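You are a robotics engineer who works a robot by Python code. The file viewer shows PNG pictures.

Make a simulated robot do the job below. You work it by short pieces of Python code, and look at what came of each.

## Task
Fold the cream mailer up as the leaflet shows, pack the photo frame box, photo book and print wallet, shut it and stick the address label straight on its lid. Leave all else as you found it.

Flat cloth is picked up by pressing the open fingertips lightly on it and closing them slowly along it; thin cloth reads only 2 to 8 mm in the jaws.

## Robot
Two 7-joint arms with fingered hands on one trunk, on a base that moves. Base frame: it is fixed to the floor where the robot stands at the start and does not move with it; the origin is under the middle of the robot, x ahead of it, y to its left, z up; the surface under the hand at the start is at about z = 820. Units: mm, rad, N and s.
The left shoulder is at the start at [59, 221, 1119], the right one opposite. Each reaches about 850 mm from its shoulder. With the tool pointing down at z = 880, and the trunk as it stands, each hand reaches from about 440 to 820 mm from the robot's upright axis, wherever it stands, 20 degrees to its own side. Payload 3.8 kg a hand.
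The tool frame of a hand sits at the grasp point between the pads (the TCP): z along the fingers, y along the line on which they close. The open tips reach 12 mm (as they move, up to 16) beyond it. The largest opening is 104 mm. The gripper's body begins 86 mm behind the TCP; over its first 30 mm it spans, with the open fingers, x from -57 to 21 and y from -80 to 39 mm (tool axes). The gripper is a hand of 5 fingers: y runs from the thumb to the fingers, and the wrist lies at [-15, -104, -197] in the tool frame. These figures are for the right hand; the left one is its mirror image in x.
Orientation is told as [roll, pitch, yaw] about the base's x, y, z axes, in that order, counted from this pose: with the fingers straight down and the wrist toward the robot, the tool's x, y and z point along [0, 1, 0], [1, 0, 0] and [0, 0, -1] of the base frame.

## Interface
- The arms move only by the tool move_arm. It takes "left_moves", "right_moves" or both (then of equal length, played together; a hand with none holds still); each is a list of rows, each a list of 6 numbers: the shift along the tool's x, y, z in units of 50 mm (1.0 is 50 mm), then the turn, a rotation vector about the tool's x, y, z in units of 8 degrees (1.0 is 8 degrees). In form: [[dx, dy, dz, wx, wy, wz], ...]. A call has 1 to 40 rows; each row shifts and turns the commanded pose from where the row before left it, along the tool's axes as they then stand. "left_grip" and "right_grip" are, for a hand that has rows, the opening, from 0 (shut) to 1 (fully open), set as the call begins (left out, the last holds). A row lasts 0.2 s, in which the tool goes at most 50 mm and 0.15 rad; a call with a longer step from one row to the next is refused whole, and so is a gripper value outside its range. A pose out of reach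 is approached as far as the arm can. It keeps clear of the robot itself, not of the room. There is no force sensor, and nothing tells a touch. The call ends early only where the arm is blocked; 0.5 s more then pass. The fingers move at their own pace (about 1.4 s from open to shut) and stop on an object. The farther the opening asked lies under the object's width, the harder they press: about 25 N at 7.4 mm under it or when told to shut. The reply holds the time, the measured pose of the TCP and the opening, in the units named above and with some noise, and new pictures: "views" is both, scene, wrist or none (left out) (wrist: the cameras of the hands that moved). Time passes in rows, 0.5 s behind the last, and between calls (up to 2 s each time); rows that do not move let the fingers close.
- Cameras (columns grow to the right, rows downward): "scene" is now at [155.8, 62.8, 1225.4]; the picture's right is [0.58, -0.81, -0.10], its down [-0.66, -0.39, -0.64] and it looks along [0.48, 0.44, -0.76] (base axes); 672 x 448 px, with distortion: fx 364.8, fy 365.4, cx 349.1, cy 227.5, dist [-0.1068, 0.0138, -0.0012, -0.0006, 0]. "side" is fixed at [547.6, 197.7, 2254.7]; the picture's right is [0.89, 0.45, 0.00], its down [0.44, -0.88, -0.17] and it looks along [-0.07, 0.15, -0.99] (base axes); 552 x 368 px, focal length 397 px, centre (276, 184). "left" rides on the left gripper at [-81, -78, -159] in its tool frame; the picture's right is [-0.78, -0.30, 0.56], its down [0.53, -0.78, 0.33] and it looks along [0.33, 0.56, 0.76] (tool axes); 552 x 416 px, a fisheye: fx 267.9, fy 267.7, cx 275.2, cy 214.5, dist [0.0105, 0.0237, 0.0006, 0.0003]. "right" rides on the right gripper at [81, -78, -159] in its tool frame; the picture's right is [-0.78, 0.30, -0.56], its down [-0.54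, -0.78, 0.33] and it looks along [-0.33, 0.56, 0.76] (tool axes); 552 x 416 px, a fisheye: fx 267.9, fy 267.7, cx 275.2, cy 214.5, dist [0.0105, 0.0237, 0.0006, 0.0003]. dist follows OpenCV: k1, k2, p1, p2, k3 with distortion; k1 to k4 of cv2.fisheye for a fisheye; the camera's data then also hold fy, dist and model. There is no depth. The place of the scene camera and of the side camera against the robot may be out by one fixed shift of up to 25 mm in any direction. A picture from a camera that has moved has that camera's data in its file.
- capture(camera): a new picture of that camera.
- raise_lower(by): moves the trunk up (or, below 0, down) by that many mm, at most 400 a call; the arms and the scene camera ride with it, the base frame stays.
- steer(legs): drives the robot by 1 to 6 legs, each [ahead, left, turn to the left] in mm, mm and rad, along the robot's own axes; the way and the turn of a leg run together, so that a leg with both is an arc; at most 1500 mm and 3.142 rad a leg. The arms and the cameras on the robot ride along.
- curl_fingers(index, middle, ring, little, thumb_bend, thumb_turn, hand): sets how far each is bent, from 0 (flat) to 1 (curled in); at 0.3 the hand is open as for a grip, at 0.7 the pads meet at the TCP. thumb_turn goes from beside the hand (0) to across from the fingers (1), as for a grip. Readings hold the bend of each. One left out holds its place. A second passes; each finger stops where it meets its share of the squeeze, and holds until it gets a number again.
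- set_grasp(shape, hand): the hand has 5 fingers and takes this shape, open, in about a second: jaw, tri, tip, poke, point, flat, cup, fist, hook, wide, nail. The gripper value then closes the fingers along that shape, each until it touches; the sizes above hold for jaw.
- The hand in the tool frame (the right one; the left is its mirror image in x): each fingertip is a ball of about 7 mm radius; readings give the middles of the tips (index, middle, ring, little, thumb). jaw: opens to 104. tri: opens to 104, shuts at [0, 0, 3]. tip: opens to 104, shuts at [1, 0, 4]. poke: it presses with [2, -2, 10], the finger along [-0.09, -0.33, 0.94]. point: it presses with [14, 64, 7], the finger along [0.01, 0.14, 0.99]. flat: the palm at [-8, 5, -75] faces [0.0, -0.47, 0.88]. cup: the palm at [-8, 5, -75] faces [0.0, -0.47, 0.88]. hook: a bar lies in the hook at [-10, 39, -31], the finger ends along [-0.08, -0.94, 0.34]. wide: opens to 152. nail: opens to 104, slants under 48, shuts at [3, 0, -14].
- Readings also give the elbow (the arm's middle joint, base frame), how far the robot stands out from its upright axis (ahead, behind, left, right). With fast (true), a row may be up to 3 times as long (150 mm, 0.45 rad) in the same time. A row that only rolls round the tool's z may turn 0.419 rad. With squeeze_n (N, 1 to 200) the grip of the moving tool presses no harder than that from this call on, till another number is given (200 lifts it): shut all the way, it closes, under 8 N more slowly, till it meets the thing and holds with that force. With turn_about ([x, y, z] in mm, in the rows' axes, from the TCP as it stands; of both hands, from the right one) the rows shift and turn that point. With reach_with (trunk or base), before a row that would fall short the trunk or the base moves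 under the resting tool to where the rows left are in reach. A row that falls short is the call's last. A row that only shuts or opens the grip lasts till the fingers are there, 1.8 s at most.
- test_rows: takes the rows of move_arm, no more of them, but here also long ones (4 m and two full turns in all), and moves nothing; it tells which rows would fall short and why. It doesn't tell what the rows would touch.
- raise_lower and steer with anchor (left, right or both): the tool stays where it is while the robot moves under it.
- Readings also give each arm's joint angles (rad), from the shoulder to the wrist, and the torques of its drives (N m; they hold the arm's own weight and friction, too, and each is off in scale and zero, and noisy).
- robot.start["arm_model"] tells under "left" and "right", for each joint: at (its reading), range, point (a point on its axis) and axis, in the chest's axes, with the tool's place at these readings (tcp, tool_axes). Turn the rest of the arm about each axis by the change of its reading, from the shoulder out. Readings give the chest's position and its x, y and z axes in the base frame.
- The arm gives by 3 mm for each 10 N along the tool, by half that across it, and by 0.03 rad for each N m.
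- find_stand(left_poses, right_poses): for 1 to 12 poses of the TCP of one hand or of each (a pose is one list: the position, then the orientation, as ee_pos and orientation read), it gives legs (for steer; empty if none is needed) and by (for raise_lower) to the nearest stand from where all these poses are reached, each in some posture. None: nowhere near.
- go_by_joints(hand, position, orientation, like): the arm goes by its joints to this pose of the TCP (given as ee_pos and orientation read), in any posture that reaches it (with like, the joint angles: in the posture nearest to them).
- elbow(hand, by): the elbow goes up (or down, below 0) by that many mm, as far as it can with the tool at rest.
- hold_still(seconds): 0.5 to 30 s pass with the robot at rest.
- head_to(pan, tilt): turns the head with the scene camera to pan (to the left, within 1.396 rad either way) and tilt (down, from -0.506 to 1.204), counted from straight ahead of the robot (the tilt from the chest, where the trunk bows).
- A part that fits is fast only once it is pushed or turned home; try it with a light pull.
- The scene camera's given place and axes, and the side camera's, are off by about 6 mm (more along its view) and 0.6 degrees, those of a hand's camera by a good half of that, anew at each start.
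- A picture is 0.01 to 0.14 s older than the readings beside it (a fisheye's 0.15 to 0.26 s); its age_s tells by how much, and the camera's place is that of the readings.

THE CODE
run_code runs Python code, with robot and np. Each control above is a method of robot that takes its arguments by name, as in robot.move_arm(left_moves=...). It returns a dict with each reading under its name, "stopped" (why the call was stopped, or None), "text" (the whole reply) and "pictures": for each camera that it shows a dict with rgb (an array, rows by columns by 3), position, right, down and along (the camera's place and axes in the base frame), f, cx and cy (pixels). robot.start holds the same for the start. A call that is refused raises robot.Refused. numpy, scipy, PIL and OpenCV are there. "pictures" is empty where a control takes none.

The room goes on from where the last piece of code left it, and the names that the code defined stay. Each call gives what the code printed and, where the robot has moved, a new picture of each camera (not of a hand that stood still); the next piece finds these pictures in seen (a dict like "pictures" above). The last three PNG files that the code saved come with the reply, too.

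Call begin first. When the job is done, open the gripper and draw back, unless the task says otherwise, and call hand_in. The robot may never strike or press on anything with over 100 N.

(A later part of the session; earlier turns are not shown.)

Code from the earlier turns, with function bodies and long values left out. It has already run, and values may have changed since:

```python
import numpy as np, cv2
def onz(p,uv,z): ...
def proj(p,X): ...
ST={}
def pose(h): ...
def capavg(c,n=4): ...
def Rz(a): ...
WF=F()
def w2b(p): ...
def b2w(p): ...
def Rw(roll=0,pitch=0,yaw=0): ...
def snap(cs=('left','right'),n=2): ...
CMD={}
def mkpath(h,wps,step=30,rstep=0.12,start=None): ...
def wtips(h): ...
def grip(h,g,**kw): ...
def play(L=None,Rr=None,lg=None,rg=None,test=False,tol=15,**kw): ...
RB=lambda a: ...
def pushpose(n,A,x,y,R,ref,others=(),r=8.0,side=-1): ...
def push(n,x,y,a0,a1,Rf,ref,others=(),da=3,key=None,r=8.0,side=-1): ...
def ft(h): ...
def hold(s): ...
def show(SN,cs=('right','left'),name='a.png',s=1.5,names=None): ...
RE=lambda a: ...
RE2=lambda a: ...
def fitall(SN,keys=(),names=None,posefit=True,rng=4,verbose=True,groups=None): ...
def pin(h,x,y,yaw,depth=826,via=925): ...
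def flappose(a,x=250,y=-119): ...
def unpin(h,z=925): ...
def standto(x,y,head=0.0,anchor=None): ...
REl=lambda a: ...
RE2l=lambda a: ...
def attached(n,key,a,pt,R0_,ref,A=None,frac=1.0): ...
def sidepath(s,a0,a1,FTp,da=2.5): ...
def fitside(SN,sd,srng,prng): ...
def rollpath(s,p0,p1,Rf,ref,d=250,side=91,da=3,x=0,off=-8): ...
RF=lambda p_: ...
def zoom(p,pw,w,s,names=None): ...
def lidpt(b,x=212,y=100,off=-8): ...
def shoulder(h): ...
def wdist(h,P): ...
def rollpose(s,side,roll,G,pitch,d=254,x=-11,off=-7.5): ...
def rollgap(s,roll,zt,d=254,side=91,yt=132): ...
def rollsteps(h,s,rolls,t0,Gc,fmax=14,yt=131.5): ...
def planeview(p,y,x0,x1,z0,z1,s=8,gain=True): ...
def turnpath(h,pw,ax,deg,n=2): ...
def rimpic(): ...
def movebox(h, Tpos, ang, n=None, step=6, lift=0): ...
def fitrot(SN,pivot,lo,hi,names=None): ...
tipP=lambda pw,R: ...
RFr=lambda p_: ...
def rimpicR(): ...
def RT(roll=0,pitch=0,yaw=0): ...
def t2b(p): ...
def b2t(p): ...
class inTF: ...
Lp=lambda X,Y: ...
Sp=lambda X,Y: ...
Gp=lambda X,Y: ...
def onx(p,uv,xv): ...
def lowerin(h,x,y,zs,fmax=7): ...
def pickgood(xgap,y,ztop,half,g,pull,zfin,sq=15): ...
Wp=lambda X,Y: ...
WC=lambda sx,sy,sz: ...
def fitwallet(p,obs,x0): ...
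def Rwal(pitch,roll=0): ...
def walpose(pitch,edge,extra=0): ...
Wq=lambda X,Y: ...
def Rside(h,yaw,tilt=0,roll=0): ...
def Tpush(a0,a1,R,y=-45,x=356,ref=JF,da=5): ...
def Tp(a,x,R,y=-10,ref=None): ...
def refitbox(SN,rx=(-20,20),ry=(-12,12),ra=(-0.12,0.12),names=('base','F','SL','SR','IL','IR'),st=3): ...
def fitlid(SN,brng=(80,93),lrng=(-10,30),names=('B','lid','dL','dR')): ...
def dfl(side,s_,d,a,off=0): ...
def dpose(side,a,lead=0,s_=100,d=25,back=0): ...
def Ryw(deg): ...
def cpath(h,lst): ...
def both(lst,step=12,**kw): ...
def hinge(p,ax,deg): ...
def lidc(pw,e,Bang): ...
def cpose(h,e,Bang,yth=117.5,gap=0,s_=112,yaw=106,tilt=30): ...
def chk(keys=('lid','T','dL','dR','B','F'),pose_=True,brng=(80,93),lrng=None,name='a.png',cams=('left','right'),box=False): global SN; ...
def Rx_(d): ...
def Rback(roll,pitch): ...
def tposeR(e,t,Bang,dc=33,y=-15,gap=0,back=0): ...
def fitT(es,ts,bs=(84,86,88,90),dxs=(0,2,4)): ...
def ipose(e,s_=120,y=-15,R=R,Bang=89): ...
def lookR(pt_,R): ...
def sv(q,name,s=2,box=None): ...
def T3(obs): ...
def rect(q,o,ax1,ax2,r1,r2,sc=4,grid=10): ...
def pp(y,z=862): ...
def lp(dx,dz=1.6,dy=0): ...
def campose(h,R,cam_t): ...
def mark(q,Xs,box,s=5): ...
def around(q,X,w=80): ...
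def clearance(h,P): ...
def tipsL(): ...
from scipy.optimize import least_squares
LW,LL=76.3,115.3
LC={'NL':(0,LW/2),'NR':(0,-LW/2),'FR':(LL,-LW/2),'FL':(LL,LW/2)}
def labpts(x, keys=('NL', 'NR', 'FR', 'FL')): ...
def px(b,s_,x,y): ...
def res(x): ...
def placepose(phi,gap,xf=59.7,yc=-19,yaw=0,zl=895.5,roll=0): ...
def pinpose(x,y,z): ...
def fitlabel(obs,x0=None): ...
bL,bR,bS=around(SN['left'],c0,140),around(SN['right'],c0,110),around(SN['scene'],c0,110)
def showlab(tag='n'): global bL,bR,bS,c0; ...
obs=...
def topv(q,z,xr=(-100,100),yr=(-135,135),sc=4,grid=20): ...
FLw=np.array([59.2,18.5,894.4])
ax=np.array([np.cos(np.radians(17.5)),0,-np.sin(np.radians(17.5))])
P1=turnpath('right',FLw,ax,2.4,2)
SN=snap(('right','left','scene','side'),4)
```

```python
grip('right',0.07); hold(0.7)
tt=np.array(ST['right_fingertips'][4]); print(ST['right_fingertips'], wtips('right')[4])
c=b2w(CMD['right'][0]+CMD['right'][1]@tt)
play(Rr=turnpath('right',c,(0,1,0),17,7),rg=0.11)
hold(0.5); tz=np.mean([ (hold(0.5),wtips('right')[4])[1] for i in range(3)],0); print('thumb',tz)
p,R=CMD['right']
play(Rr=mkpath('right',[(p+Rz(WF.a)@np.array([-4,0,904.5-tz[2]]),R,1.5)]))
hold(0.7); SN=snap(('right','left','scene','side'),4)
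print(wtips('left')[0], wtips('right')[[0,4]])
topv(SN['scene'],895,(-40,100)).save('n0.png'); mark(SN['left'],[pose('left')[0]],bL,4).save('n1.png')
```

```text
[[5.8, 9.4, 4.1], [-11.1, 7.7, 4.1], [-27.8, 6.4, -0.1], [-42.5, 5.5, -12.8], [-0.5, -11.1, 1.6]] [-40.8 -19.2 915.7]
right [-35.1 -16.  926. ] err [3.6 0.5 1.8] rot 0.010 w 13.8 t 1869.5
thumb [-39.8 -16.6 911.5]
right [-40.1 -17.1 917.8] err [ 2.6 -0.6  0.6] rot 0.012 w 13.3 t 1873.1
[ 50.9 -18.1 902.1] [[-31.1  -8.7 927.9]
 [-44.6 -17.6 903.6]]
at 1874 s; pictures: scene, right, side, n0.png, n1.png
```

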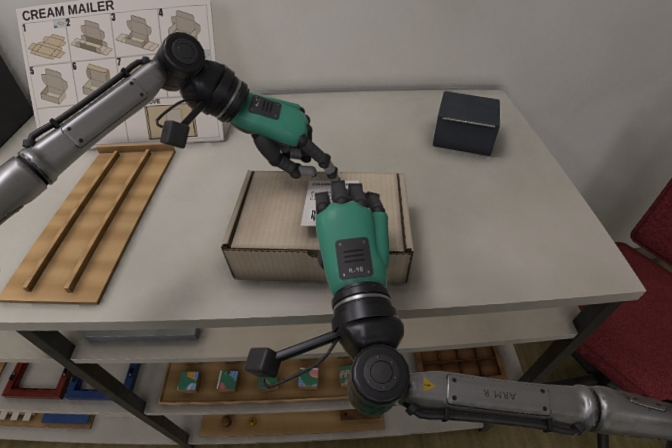

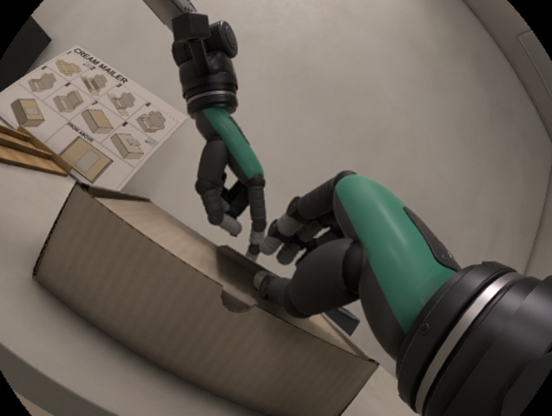

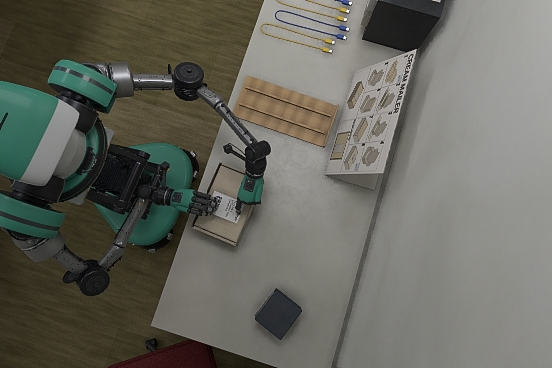

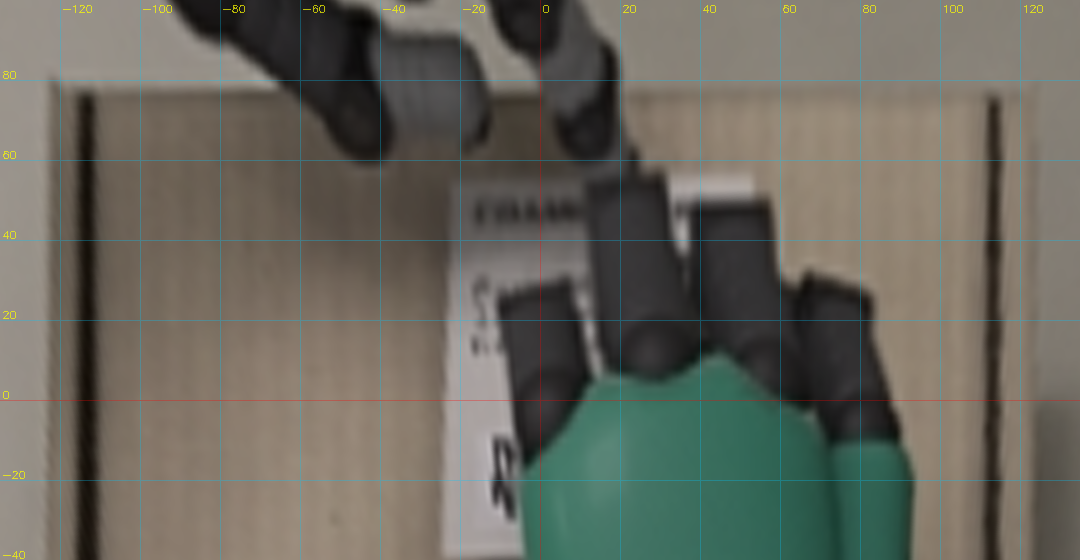

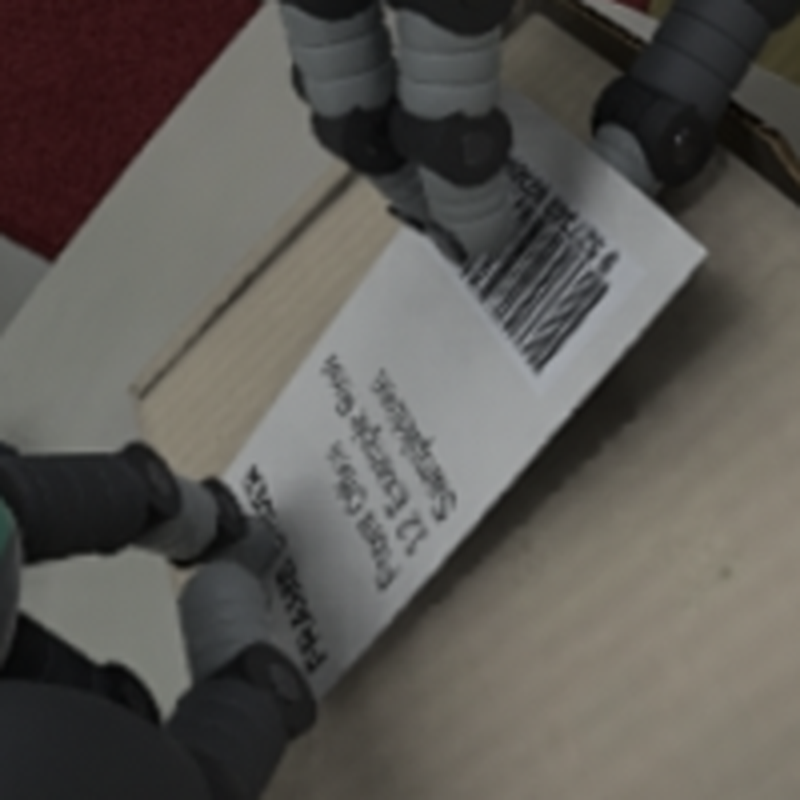

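```python
from scipy.ndimage import map_coordinates,gaussian_filter
def edgefit(q,A_,B_,w=3.5,n=30,sign=0,nrm=None):
    # sub-pixel offsets (mm, along nrm, in WF) of an edge near segment A_-B_
    g=np.clip(q['rgb'],0,255).astype(float); g=gaussian_filter(g[...,2]*1.0,0.5)
    A_,B_=np.array(A_,float),np.array(B_,float); d=(B_-A_)/np.linalg.norm(B_-A_); nrm=np.cross([0,0,1.],d) if nrm is None else np.array(nrm,float); nrm=nrm/np.linalg.norm(nrm)
    ts=np.linspace(0,1,n); os_=np.arange(-w,w+.01,0.1); out=[]
    for t in ts:
        X=np.array([w2b(A_+(B_-A_)*t+o*nrm) for o in os_]); uv=proj(q,X); v=map_coordinates(g,[uv[:,1],uv[:,0]],order=3,mode='nearest'); dv=np.gradient(v)
        dv=np.abs(dv) if sign==0 else sign*dv
        i=np.argmax(dv); m=dv>0.6*dv[i]; m&=np.abs(os_-os_[i])<1.5; out.append((os_[m]*dv[m]).sum()/dv[m].sum() if dv[i]>0 else np.nan)
    out=np.array(out); L_=np.linalg.norm(B_-A_); ok=np.isfinite(out)
    for it in range(3):
        c=np.polyfit(ts[ok]*L_,out[ok],1); r=out-np.polyval(c,ts*L_); ok=np.isfinite(out)&(np.abs(r)<max(0.3,2*np.nanstd(r[ok])))
    return round(float(np.degrees(np.arctan(c[0]))),2),round(float(np.polyval(c,L_/2)),2),round(float(np.nanstd(r[ok])),2)
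def labw(x,k):
    Ql=Rz(np.radians(x[2]))@Ryw(x[3]); return np.array([x[0],x[1],894.6])+Ql@np.array([LC[k][0]-LL,LC[k][1],0])
def dline(q,P1,P2,uv):
    a,b=proj(q,np.array([w2b(P1),w2b(P2)])); d=(b-a)/np.linalg.norm(b-a); return d[0]*(uv-a)[1]-d[1]*(uv-a)[0]
def resL(x):
    q=SN['left']; r=list(proj(q,w2b(labw(x,'NL'))[None])[0]-px(bL,4,707,253))
    r+=[dline(q,labw(x,'NL'),labw(x,'NR'),px(bL,4,525,100)),dline(q,labw(x,'NL'),labw(x,'FL'),px(bL,4,325,695)),dline(q,labw(x,'NR'),labw(x,'FR'),px(bL,4,225,470)),dline(q,labw(x,'NR'),labw(x,'FR'),px(bL,4,400,225))]
    return r
sol=least_squares(resL,[58,-19,0,9]); print('left cam',sol.x.round(2),np.round(sol.fun,1))
for c in('left','scene'):
    print(c,'lid left edge',edgefit(SN[c],(-60,113,894),(70,113,895),sign=-1),'back',edgefit(SN[c],(79,105,895.8),(79,45,895.8),w=5))
print('scene label far edge L',edgefit(SN['scene'],(55,19,894.6),(55,-9,894.6),sign=-1),'R',edgefit(SN['scene'],(55,-35,894.6),(55,-51,894.6),sign=-1))
```

```text
left cam [ 59.4 -17.2   0.9   9.5] [-0.5 -0.2 -0.1 -0.3  0.5  0.9]
left lid left edge (-0.48, -0.42, 0.05) back (-0.47, 2.13, 0.09)
scene lid left edge (0.38, -1.81, 0.11) back (0.62, -2.01, 1.26)
scene label far edge L (0.89, 0.55, 0.1) R (1.28, 1.53, 0.05)
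at 1874 s; pictures: none, as the robot has not moved
```

```python
p,R=CMD['right']
play(Rr=mkpath('right',[(p+Rz(WF.a)@np.array([0,2.2,0]),R,0.7)]))
hold(0.7); SN=snap(('right','left','scene','side'),4)
print(wtips('left')[0], wtips('right')[[0,4]])
for c in('left','scene'):
    print(c,'lid left edge',edgefit(SN[c],(-60,113,894),(70,113,895),sign=-1))
print('scene label far edge L',edgefit(SN['scene'],(55,19,894.6),(55,-9,894.6),sign=-1),'R',edgefit(SN['scene'],(55,-35,894.6),(55,-51,894.6),sign=-1))
x=sol.x.copy(); x[2]=0
print('left cam label left edge',edgefit(SN['left'],labw(x,'NL')+[5,0,-0.8],labw(x,'FL')+[-25,0,4.2],sign=-1))
mark(SN['left'],[w2b(labw(sol.x,k)) for k in LC],bL,4).save('n1.png')
```

```text
right [-41.2 -15.3 919.7] err [ 1.5 -1.   2.5] rot 0.010 w 13.3 t 1875.5
[ 50.2 -18.6 904.1] [[-32.3  -6.9 929.4]
 [-45.9 -15.8 905.1]]
left lid left edge (-0.5, -0.53, 0.05)
scene lid left edge (0.36, -1.84, 0.11)
scene label far edge L (1.4, 0.61, 0.13) R (1.25, 2.01, 0.04)
left cam label left edge (0.94, -1.12, 0.09)
at 1877 s; pictures: scene, side, n1.png
```

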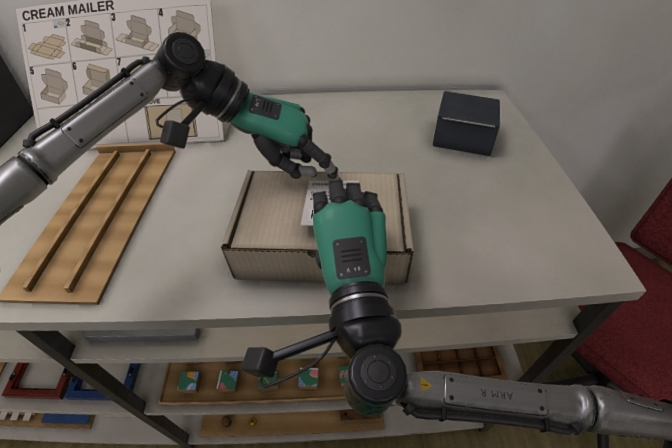

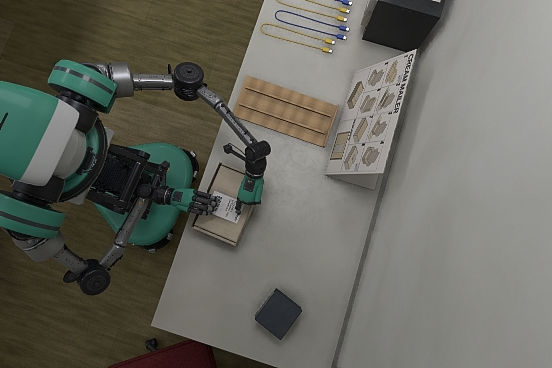

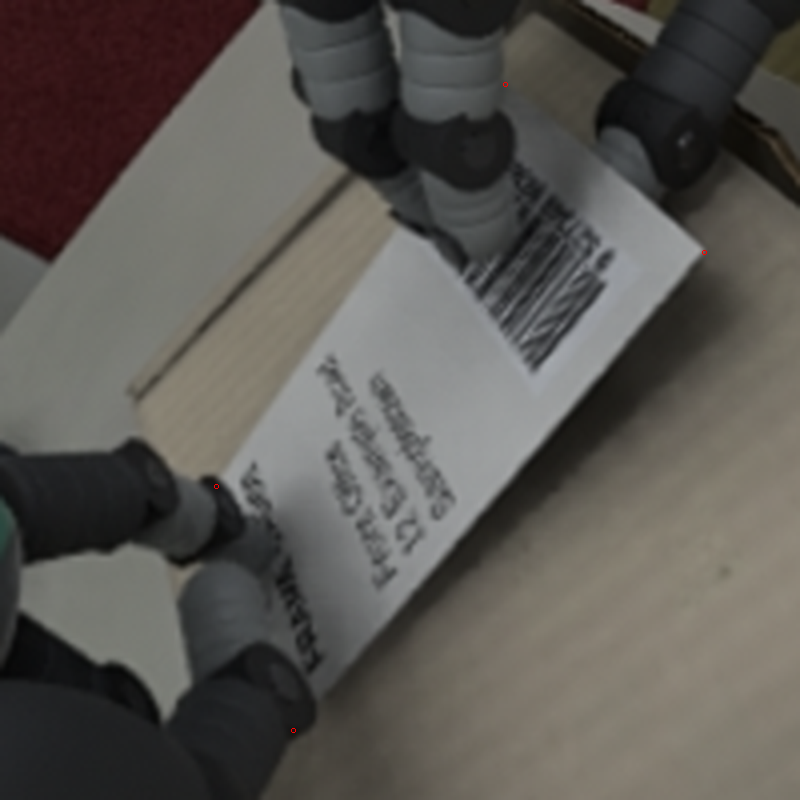

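```python
play(L=mkpath('left',[pinpose(50,-19,907)+(1,)]))
p,R=CMD['right']
play(Rr=mkpath('right',[(p+Rz(WF.a)@np.array([0,2.3,0]),R,0.7)]))
def meas1():
    global SN
    hold(0.7); SN=snap(('right','left','scene','side'),4)
    print(wtips('left')[0], wtips('right')[[0,4]])
    for c in('left','scene'):
        print(c,'lid left edge',edgefit(SN[c],(-60,113,894),(70,113,895),sign=-1))
    print('scene label far edge L',edgefit(SN['scene'],(55,19,894.6),(55,-9,894.6),sign=-1),'R',edgefit(SN['scene'],(55,-35,894.6),(55,-51,894.6),sign=-1))
    print('left cam label left edge',edgefit(SN['left'],labw(x,'NL')+[5,0,-0.8],labw(x,'FL')+[-25,0,4.2],sign=-1))
    mark(SN['left'],[w2b(labw(sol.x,k)) for k in LC],bL,4).save('n1.png')
meas1()
```

```text
left [ 69.1  43.5 903.1] err [4.1 0.1 0. ] rot 0.005 w 0.0 t 1878.6
right [-40.2 -11.  920.1] err [2.5 1.1 2.9] rot 0.011 w 12.5 t 1879.4
[ 53.  -18.7 907.9] [[-31.4  -2.5 929.9]
 [-44.1 -11.  906. ]]
left lid left edge (-0.39, -0.95, 0.06)
scene lid left edge (0.43, -1.82, 0.1)
scene label far edge L (-0.61, 0.85, 0.17) R (1.2, 2.24, 0.04)
left cam label left edge (0.76, -1.53, 0.08)
at 1881 s; pictures: scene, left, side, n1.png
```

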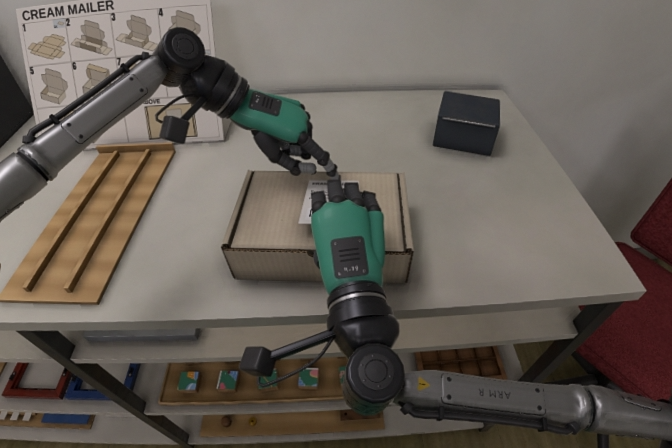

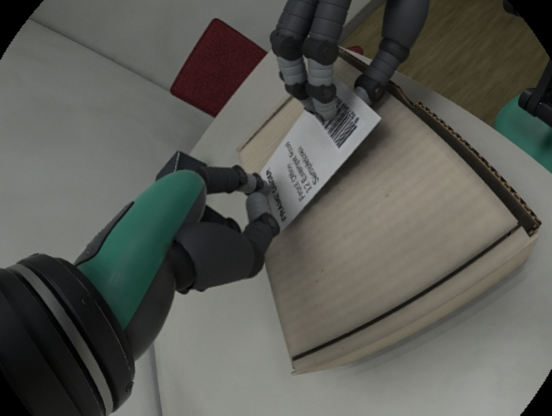

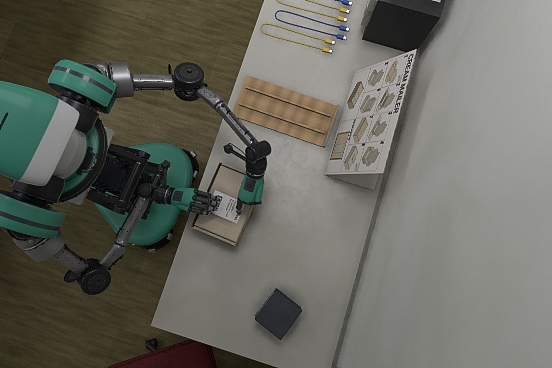

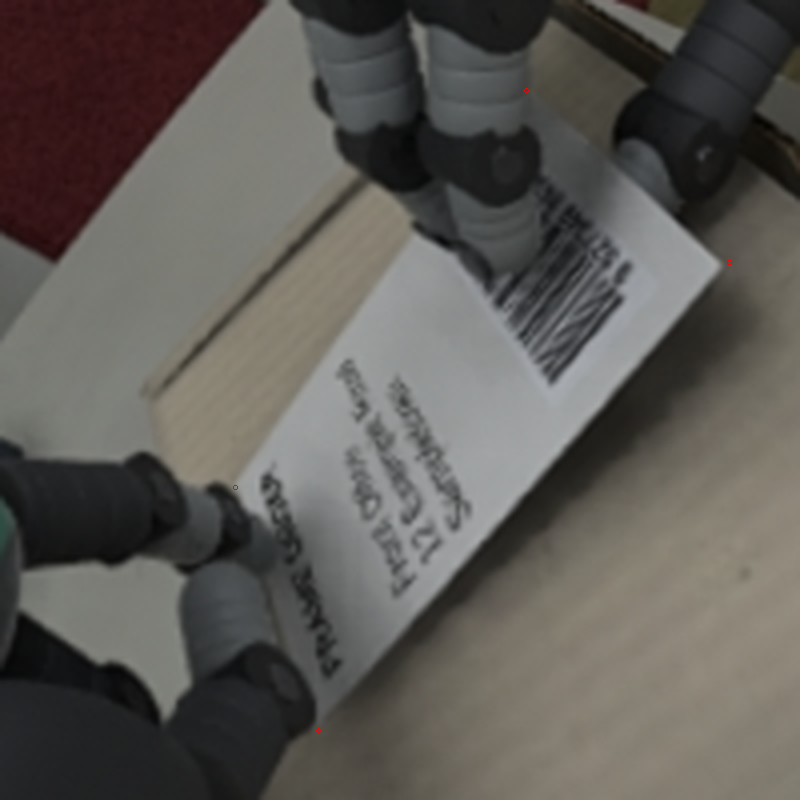

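```python
xx=np.array([58,-17,0,10.2])
for c in('scene','left'):
    print(c,'label left edge',edgefit(SN[c],labw(xx,'NL')+[5,0,-0.9],labw(xx,'FL')+[-20,0,3.6],w=6,sign=-1))
print('left cam near edge',edgefit(SN['left'],labw(xx,'NL')+[0,-3,0],labw(xx,'NL')+[0,-26,0],w=5,sign=1), 'right edge',edgefit(SN['left'],labw(xx,'FR')+[-12,0,2.2],labw(xx,'FR')+[-60,0,10.8],w=6,sign=1))
print('cams',b2w(SN['scene']['position']),b2w(SN['left']['position']))
topv(SN['scene'],895,(-60,100)).save('n0.png')
```

```text
scene label left edge (-0.54, 2.25, 0.11)
left label left edge (0.1, -1.25, 0.08)
left cam near edge (-0.17, 1.77, 0.03) right edge (0.77, -4.29, 0.97)
cams [-374.5  -49.7 1249.5] [ -41.   140.9 1036.4]
at 1881 s; pictures: n0.png
```

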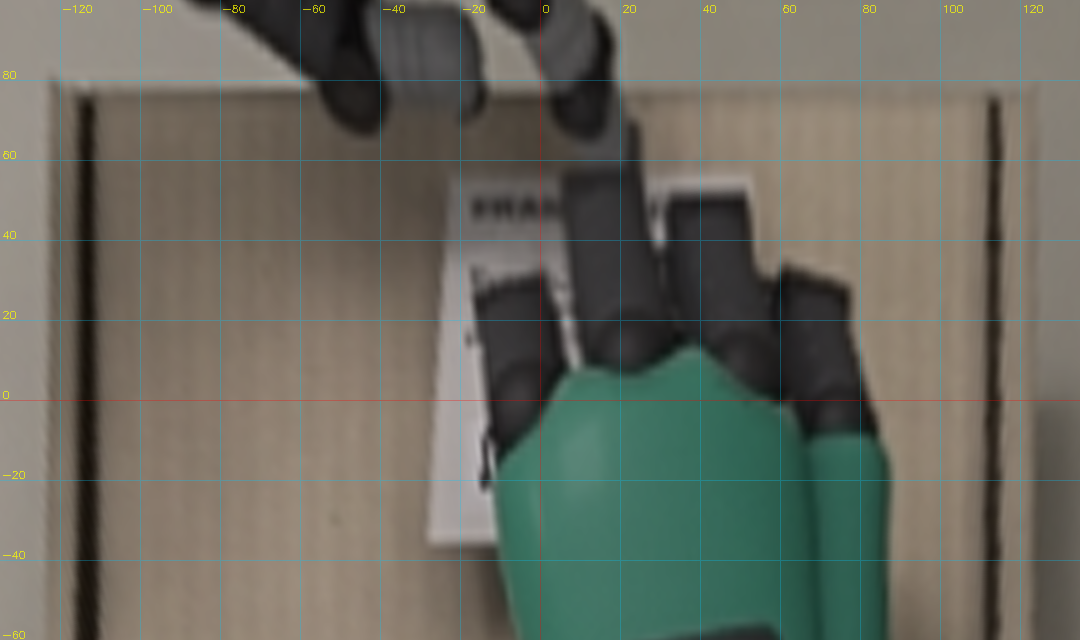

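```python
play(L=mkpath('left',[pinpose(49.5,-18.5,900)+(1,)]))
p,R=CMD['right']
play(Rr=mkpath('right',[(p+Rz(WF.a)@np.array([-8,0,-1.5]),R,1.2)]))
play(L=mkpath('left',[pinpose(49.5,-18.5,899)+(1,)]))
play(Rr=mkpath('right',[(p+Rz(WF.a)@np.array([-30,0,-1.5]),R,1.2)]))
hold(0.7); SN=snap(('right','left','scene','side'),4)
print(wtips('left')[0], wtips('right')[[0,4]])
topv(SN['scene'],895).save('n0.png'); topv(SN['left'],895).save('n1.png')
```

```text
left [ 65.9  45.1 896.9] err [1.4 1.2 0.8] rot 0.007 w 0.0 t 1882.6
right [-47.2 -13.1 918.7] err [ 3.5 -1.1  3. ] rot 0.013 w 12.4 t 1884.3
left [ 66.5  44.3 897.3] err [2.  0.4 2.2] rot 0.010 w 0.0 t 1884.9
right [-71.3 -11.9 917.9] err [1.4 0.1 2.2] rot 0.010 w 12.4 t 1889.1
[ 52.1 -17.9 900.4] [[-62.5  -3.3 927.8]
 [-75.2 -11.7 903.9]]
at 1890 s; pictures: scene, right, left, side, n0.png, n1.png
```

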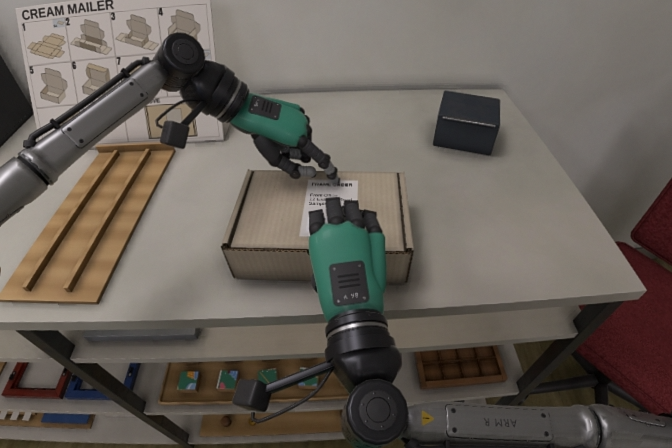

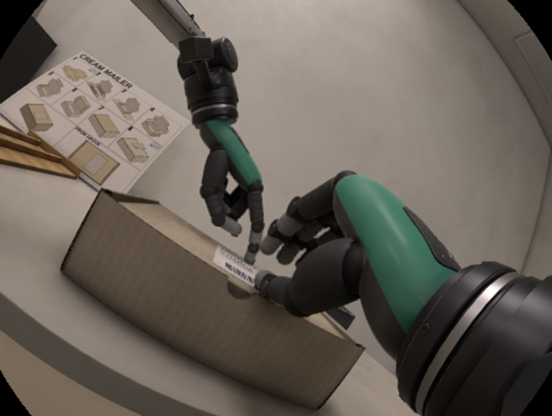

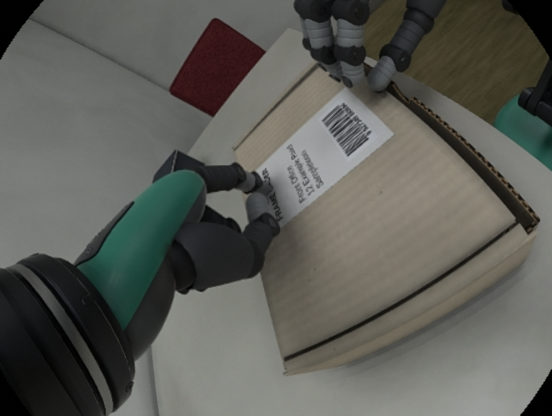

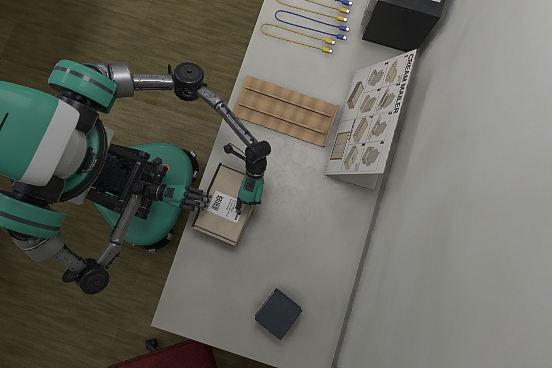

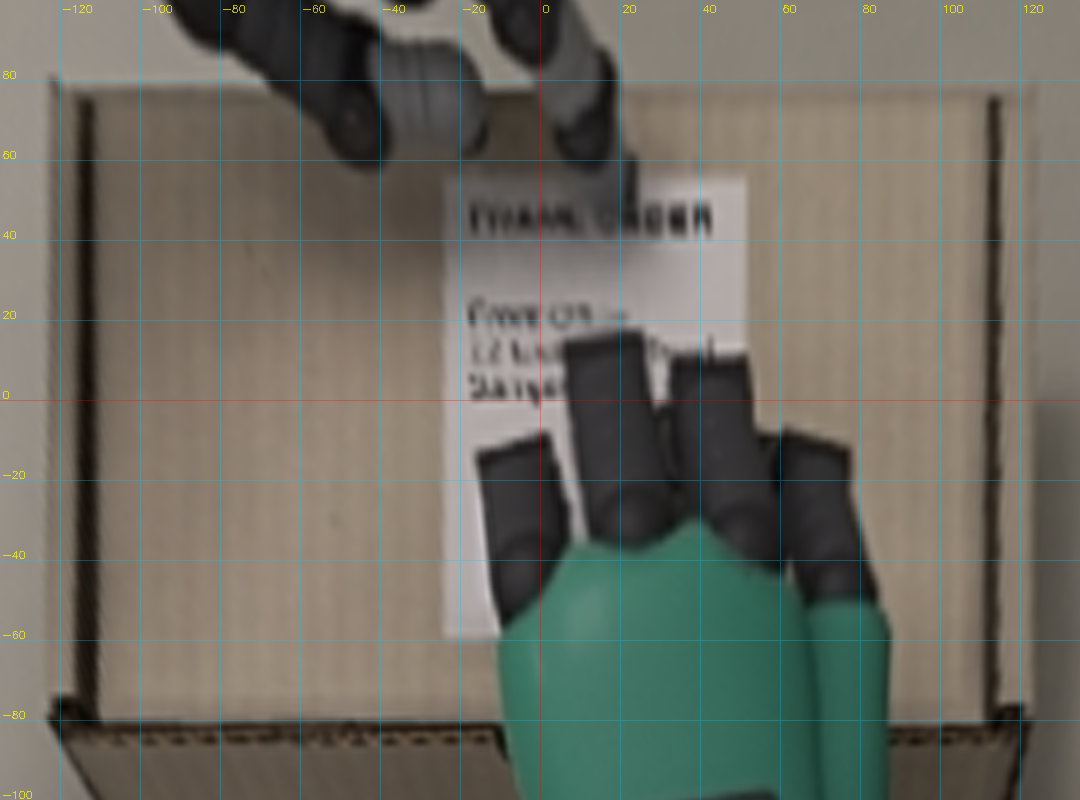

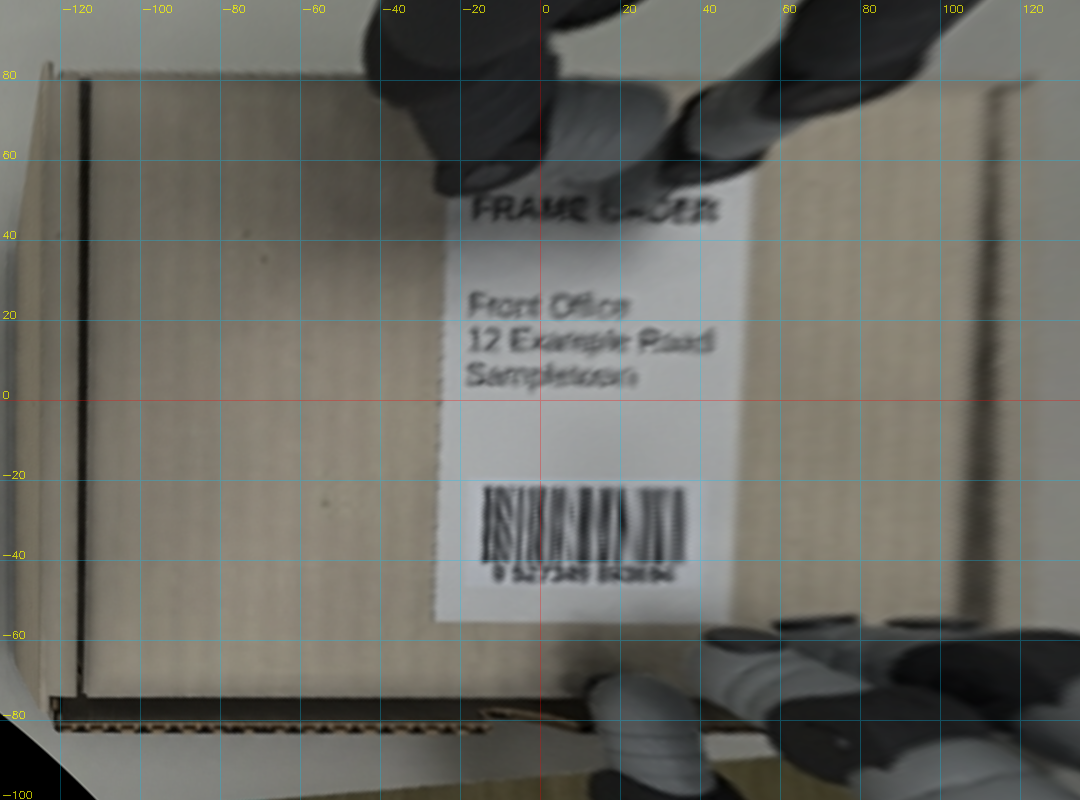

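```python
p,R=CMD['right']
play(Rr=mkpath('right',[(p+Rz(WF.a)@np.array([-10,0,25]),R,8),(w2b([-30,-190,1000]),Rw(0,-35,15),25)]))
play(L=mkpath('left',[pinpose(49.5,-18.5,910)+(2,),pinpose(60,40,1000)+(20,)]))
with inTF(): Rl=Rside('left',-15,15)
P=mkpath('left',[(t2b([175,130,985]),Rl,25)]); print(clearance('left',P), b2t(P[-1][0]+Rl@np.array([-81,-78,-159.])))
play(L=P); hold(1); SN=snap(('right','left','scene','side'),4)
sv(SN['left'],'n0.png',2)
```

```text
right [ -26.9 -190.1 1003.2] err [ 3.1 -0.1  3.2] rot 0.004 w 12.4 t 1893.2
left [ 76.7 102.9 996.9] err [1.6 0.5 0.8] rot 0.004 w 96.1 t 1896.1
(51.9, 'wrist box') [  26.7   89.  1104.4]
left [225.8 151.5 985. ] err [ 4.  -0.3  0. ] rot 0.008 w 96.1 t 1901.6
at 1903 s; pictures: scene, right, left, side, n0.png
```

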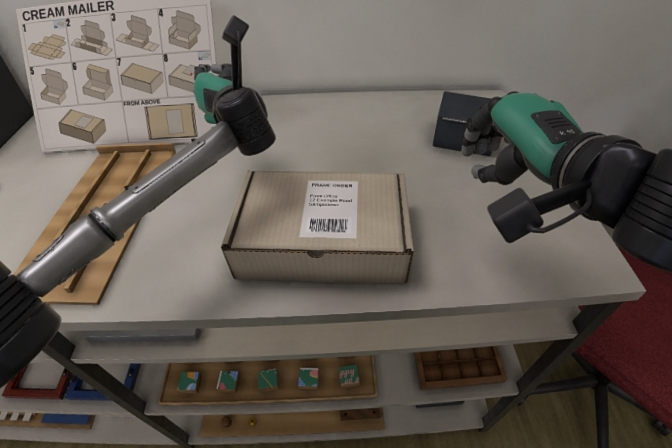

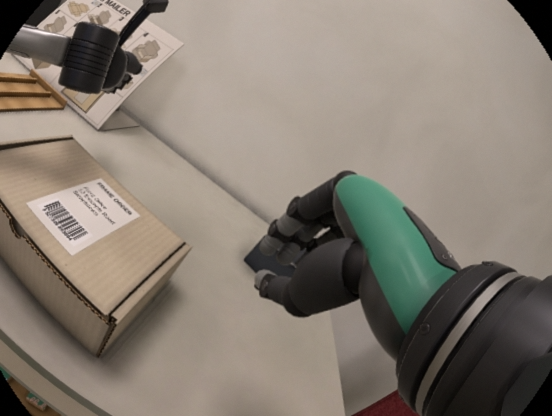

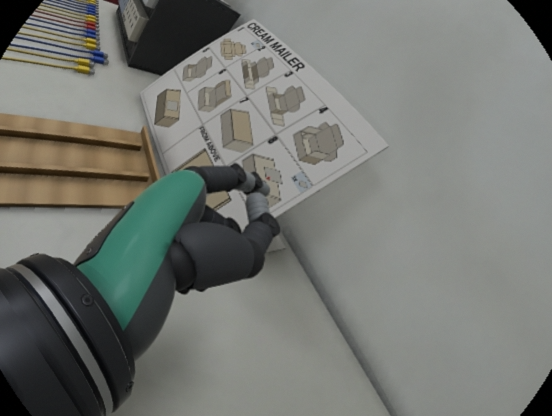

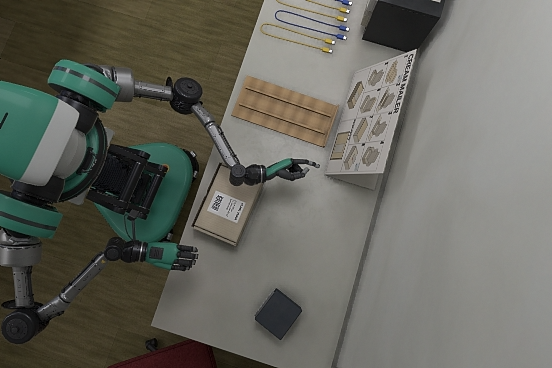

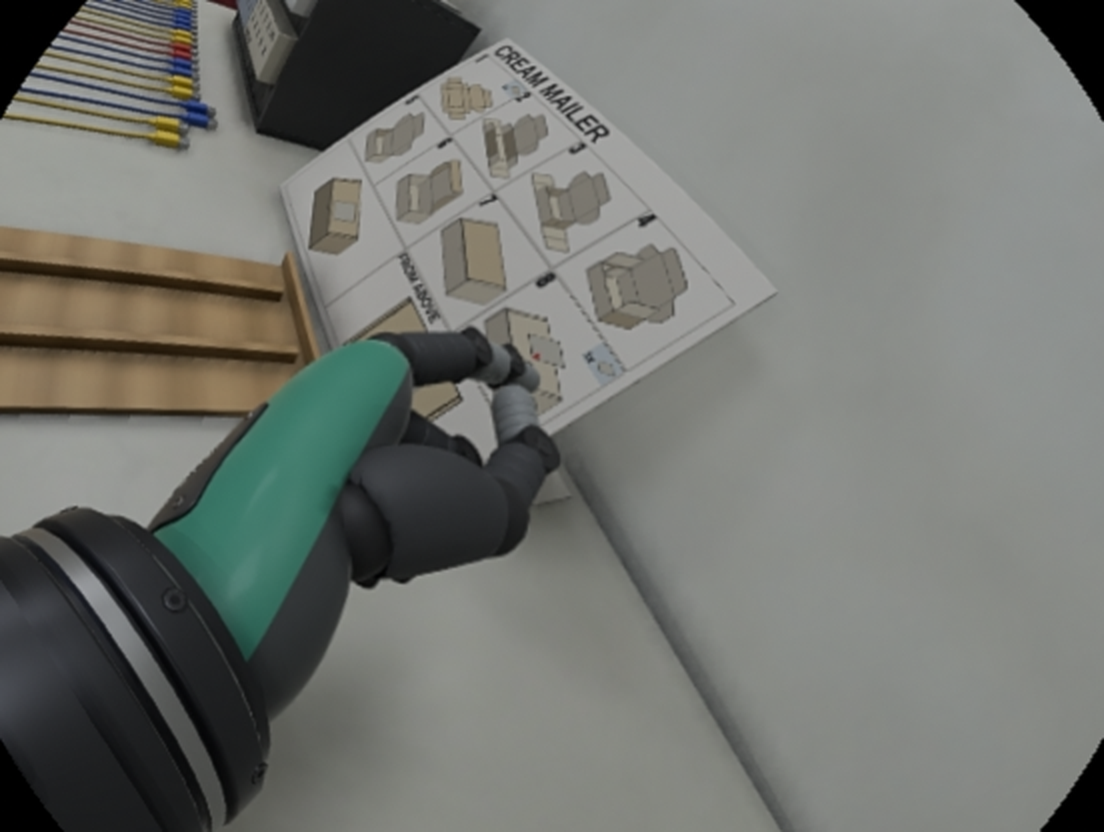

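```python
with inTF(): Rl=Rside('left',-55,18)
P=mkpath('left',[campose('left',Rl,[70,190,1090])+(25,)]); print(clearance('left',P), b2t(P[-1][0]))
assert clearance('left',P)[0]>30
play(L=P); hold(1); SN=snap(('left','scene'),5)
sv(SN['left'],'n0.png',2)
```

```text
(66.8, 'wrist box') [206.3 131.4 963.8]
left hand would fall short: row 4, 5, 6 (row 4: joint 5 at its end (1 is at the shoulder); short by 6.0 mm and 0.105 rad; another posture of the arm reaches the last pose; with reach_with the robot looks for a place from which the rows are in reach)
left fingertips at the last pose, as now bent (base frame): [[615.0, 478.0, 977.0], [522.0, 474.0, 972.0], [513.0, 479.0, 960.0], [507.0, 485.0, 949.0], [576.0, 473.0, 989.0]]
Traceback (most recent call last):
  File "code236", line 4, in <module>
    play(L=P); hold(1); SN=snap(('left','scene'),5)
    ~~~~^^^^^
RuntimeError: not in reach; nothing moved
at 1903 s; pictures: scene, side
```

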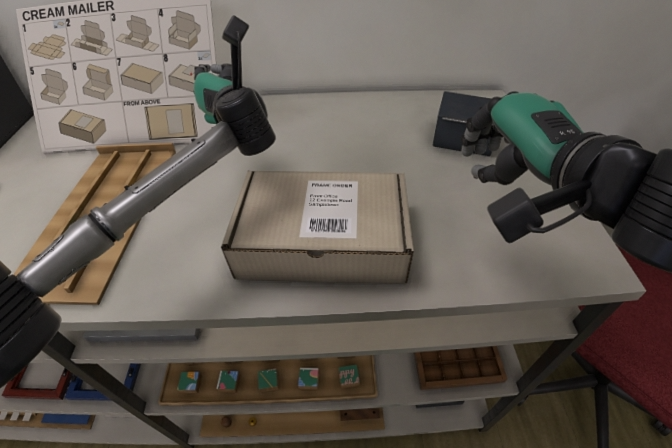

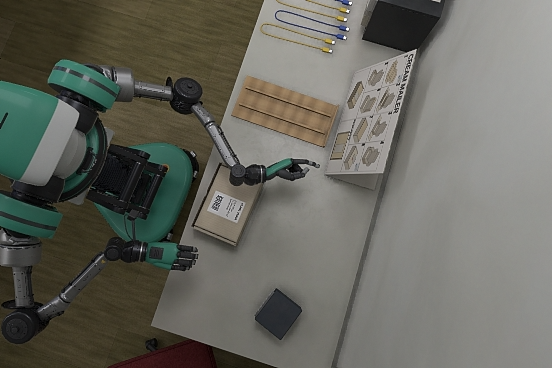

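```python
q=capavg('scene',8)
sv(q,'n0.png',14,(135,95,207,147))
print(ST['left_joint angles'],[j['range'] for j in robot.start['arm_model']['left']['joints']] if 'joints' in robot.start['arm_model']['left'] else list(robot.start['arm_model']['left'].keys()))
```

```text
[1.15, 0.442, -0.995, 1.342, 2.848, 1.206, -0.398] ['at', 'range', 'point', 'axis', 'slides', 'tcp', 'tool_axes']
at 1903 s; pictures: n0.png
```

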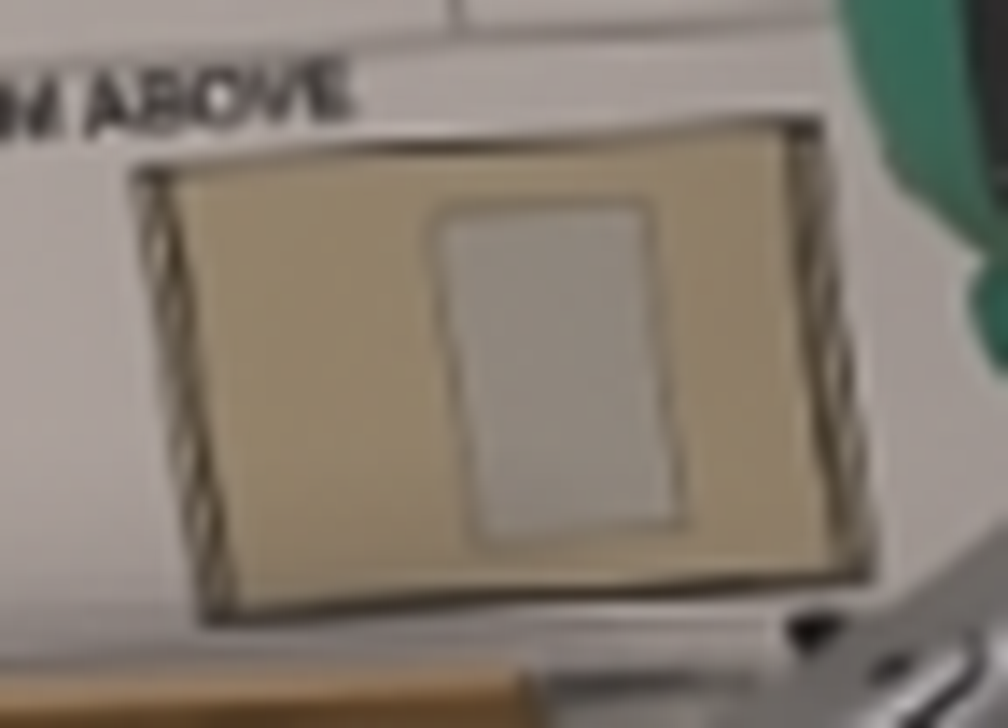

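```python
P=mkpath('left',[pinpose(60,40,1000)+(25,),pinpose(0,-14,925)+(15,),pinpose(-1,-14,904)+(5,)]); print(clearance('left',P))
play(L=P)
def measlab(cams=('left','scene')):
    global SN
    hold(0.7); SN=snap(('left','right','scene','side'),4); q=SN['scene']
    zl=lambda x_: 895.6+(x_-80)*0.022
    f_=lambda A_,B_,**k: edgefit(q,(A_[0],A_[1],zl(A_[0])),(B_[0],B_[1],zl(B_[0])),**k)
    print('scene: label left',f_((-52,24),(48,24),w=8,sign=-1),'label right',f_((-52,-52),(48,-52),w=8,sign=1),'lid left',f_((-60,112),(65,112),sign=-1),'lid right',f_((-60,-112),(65,-112),sign=1))
    print('near edge',f_((-59,16),(-59,-46),w=5,sign=1))
measlab()
print(wtips('left')[0])
```

```text
(51.9, 'wrist box')
left [ 16.   47.4 900.4] err [ 1.9 -1.1  0.3] rot 0.005 w 96.1 t 1910.9
scene: label left (-0.88, -0.01, 0.31) label right (-0.5, 0.84, 0.13) lid left (0.09, -0.52, 0.12) lid right (-0.27, 0.56, 0.11)
near edge (0.29, 1.72, 0.29)
[  0.3 -15.1 905.1]
at 1912 s; pictures: scene, left, side
```

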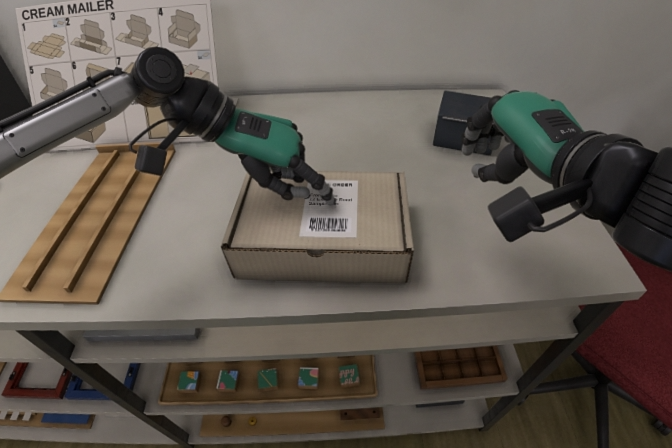

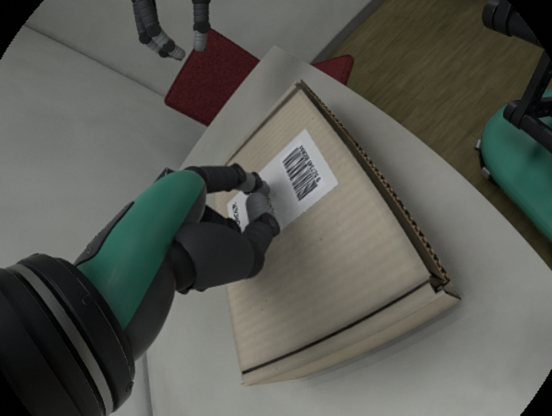

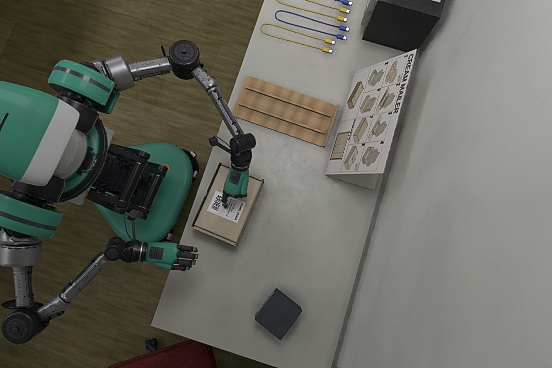

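```python
play(L=mkpath('left',[pinpose(-1,-14,897.6)+(1,)]))
print(np.mean([(hold(0.5),wtips('left')[0])[1] for i in range(3)],0))
play(L=mkpath('left',[pinpose(-1,-20,897.6)+(0.8,)]))
print(np.mean([(hold(0.5),wtips('left')[0])[1] for i in range(3)],0))
measlab()
```

```text
left [ 16.7  47.5 895.6] err [ 2.7 -0.9  1.9] rot 0.006 w 96.1 t 1913.7
[  1.1 -15.  900.2]
left [ 15.9  41.6 894.7] err [ 1.9 -0.8  1. ] rot 0.008 w 0.0 t 1917.2
[ -0.4 -20.3 899. ]
scene: label left (-0.42, 0.17, 0.1) label right (-0.5, 0.75, 0.12) lid left (0.04, -0.63, 0.11) lid right (-0.31, 0.49, 0.12)
near edge (0.2, 1.67, 0.3)
at 1920 s; pictures: scene, left, side
```

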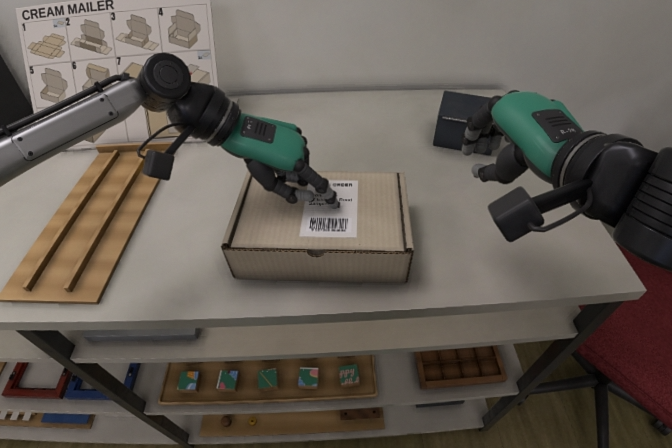

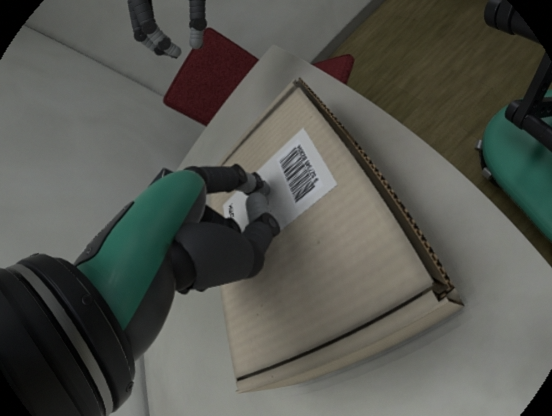

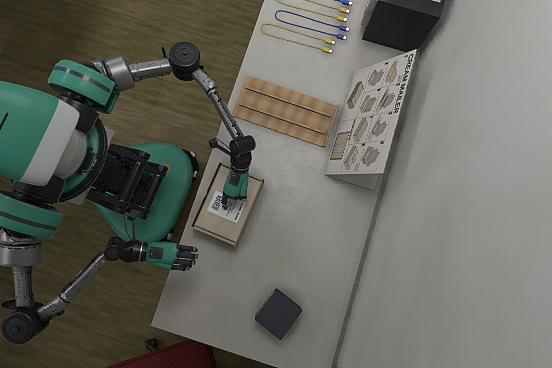

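```python
play(L=mkpath('left',[pinpose(-1,-20,903)+(2,),pinpose(-1,-14,903)+(3,),pinpose(-1,-14,896)+(1,)]))
print(np.mean([(hold(0.5),wtips('left')[0])[1] for i in range(3)],0))
play(L=mkpath('left',[pinpose(-1,-20.5,896)+(0.8,)]))
print(np.mean([(hold(0.5),wtips('left')[0])[1] for i in range(3)],0))
measlab()
```

```text
left [ 16.4  47.3 895.1] err [ 2.3 -1.1  3. ] rot 0.009 w 0.1 t 1922.8
[  0.8 -15.6 900.4]
left [ 16.3  42.  893.8] err [2.3 0.1 1.7] rot 0.012 w 95.8 t 1926.5
[  1.6 -19.5 898.8]
scene: label left (-0.24, 0.41, 0.24) label right (-0.5, 0.8, 0.14) lid left (0.02, -0.6, 0.11) lid right (-0.31, 0.53, 0.12)
near edge (-0.42, 1.48, 0.23)
at 1929 s; pictures: scene, side
```

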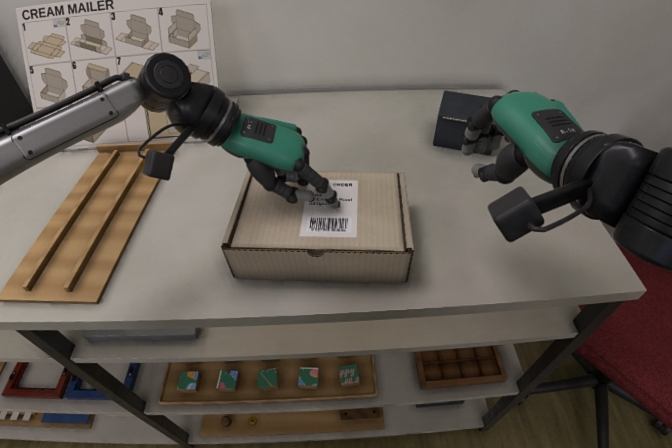

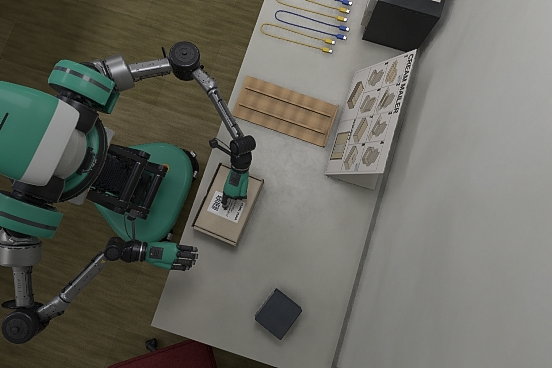

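```python
play(L=mkpath('left',[pinpose(-1,-20,906)+(2,)]),quiet=True)
def zc(x_): return 899.3+(x_-52)*0.018
for (x_,y_,dp) in ((0,-14,8),(45,14,6),(45,-14,6),(45,-42,6),(0,-42,6),(-45,-42,6),(-45,-14,6),(-45,14,6),(0,14,6)):
    xx_=x_-1.5
    play(L=mkpath('left',[pinpose(xx_,y_,zc(x_)+8)+(12,),pinpose(xx_,y_,zc(x_)+1)+(3,),pinpose(xx_,y_,zc(x_)-dp)+(1.5,)]),quiet=True,tol=30)
    hold(1.2); print(x_,y_,wtips('left')[0],'yield %.1f'%(wtips('left')[0][2]-zc(x_)+dp))
    play(L=mkpath('left',[pinpose(xx_,y_,zc(x_)+8)+(3,)]),quiet=True,tol=30)
play(L=mkpath('left',[pinpose(10,20,960)+(12,),pinpose(40,110,1010)+(20,)]))
measlab()
topv(SN['scene'],894.5,grid=0).save('n0.png')
```

```text
0 -14 [ -0.9 -13.7 898.5] yield 8.1
45 14 [ 45.5  12.4 900.2] yield 7.1
45 -14 [ 46.3 -15.9 902.3] yield 9.1
45 -42 [ 45.9 -43.8 899.9] yield 6.7
0 -42 [  2.6 -43.8 898.8] yield 6.4
-45 -42 [-42.4 -43.9 898.2] yield 6.6
-45 -14 [-43.  -17.6 896.9] yield 5.4
-45 14 [-42.7   9.5 897.4] yield 5.8
0 14 [  2.9   9.1 897.7] yield 5.4
left [  59.6  168.5 1003.6] err [ 4.6 -3.9 -2.5] rot 0.005 w 96.0 t 1981.8
scene: label left (-0.37, 0.1, 0.12) label right (-0.49, 0.66, 0.12) lid left (0.04, -0.71, 0.11) lid right (-0.29, 0.37, 0.11)
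near edge (-0.34, 1.72, 0.34)
at 1983 s; pictures: scene, left, side, n0.png
```

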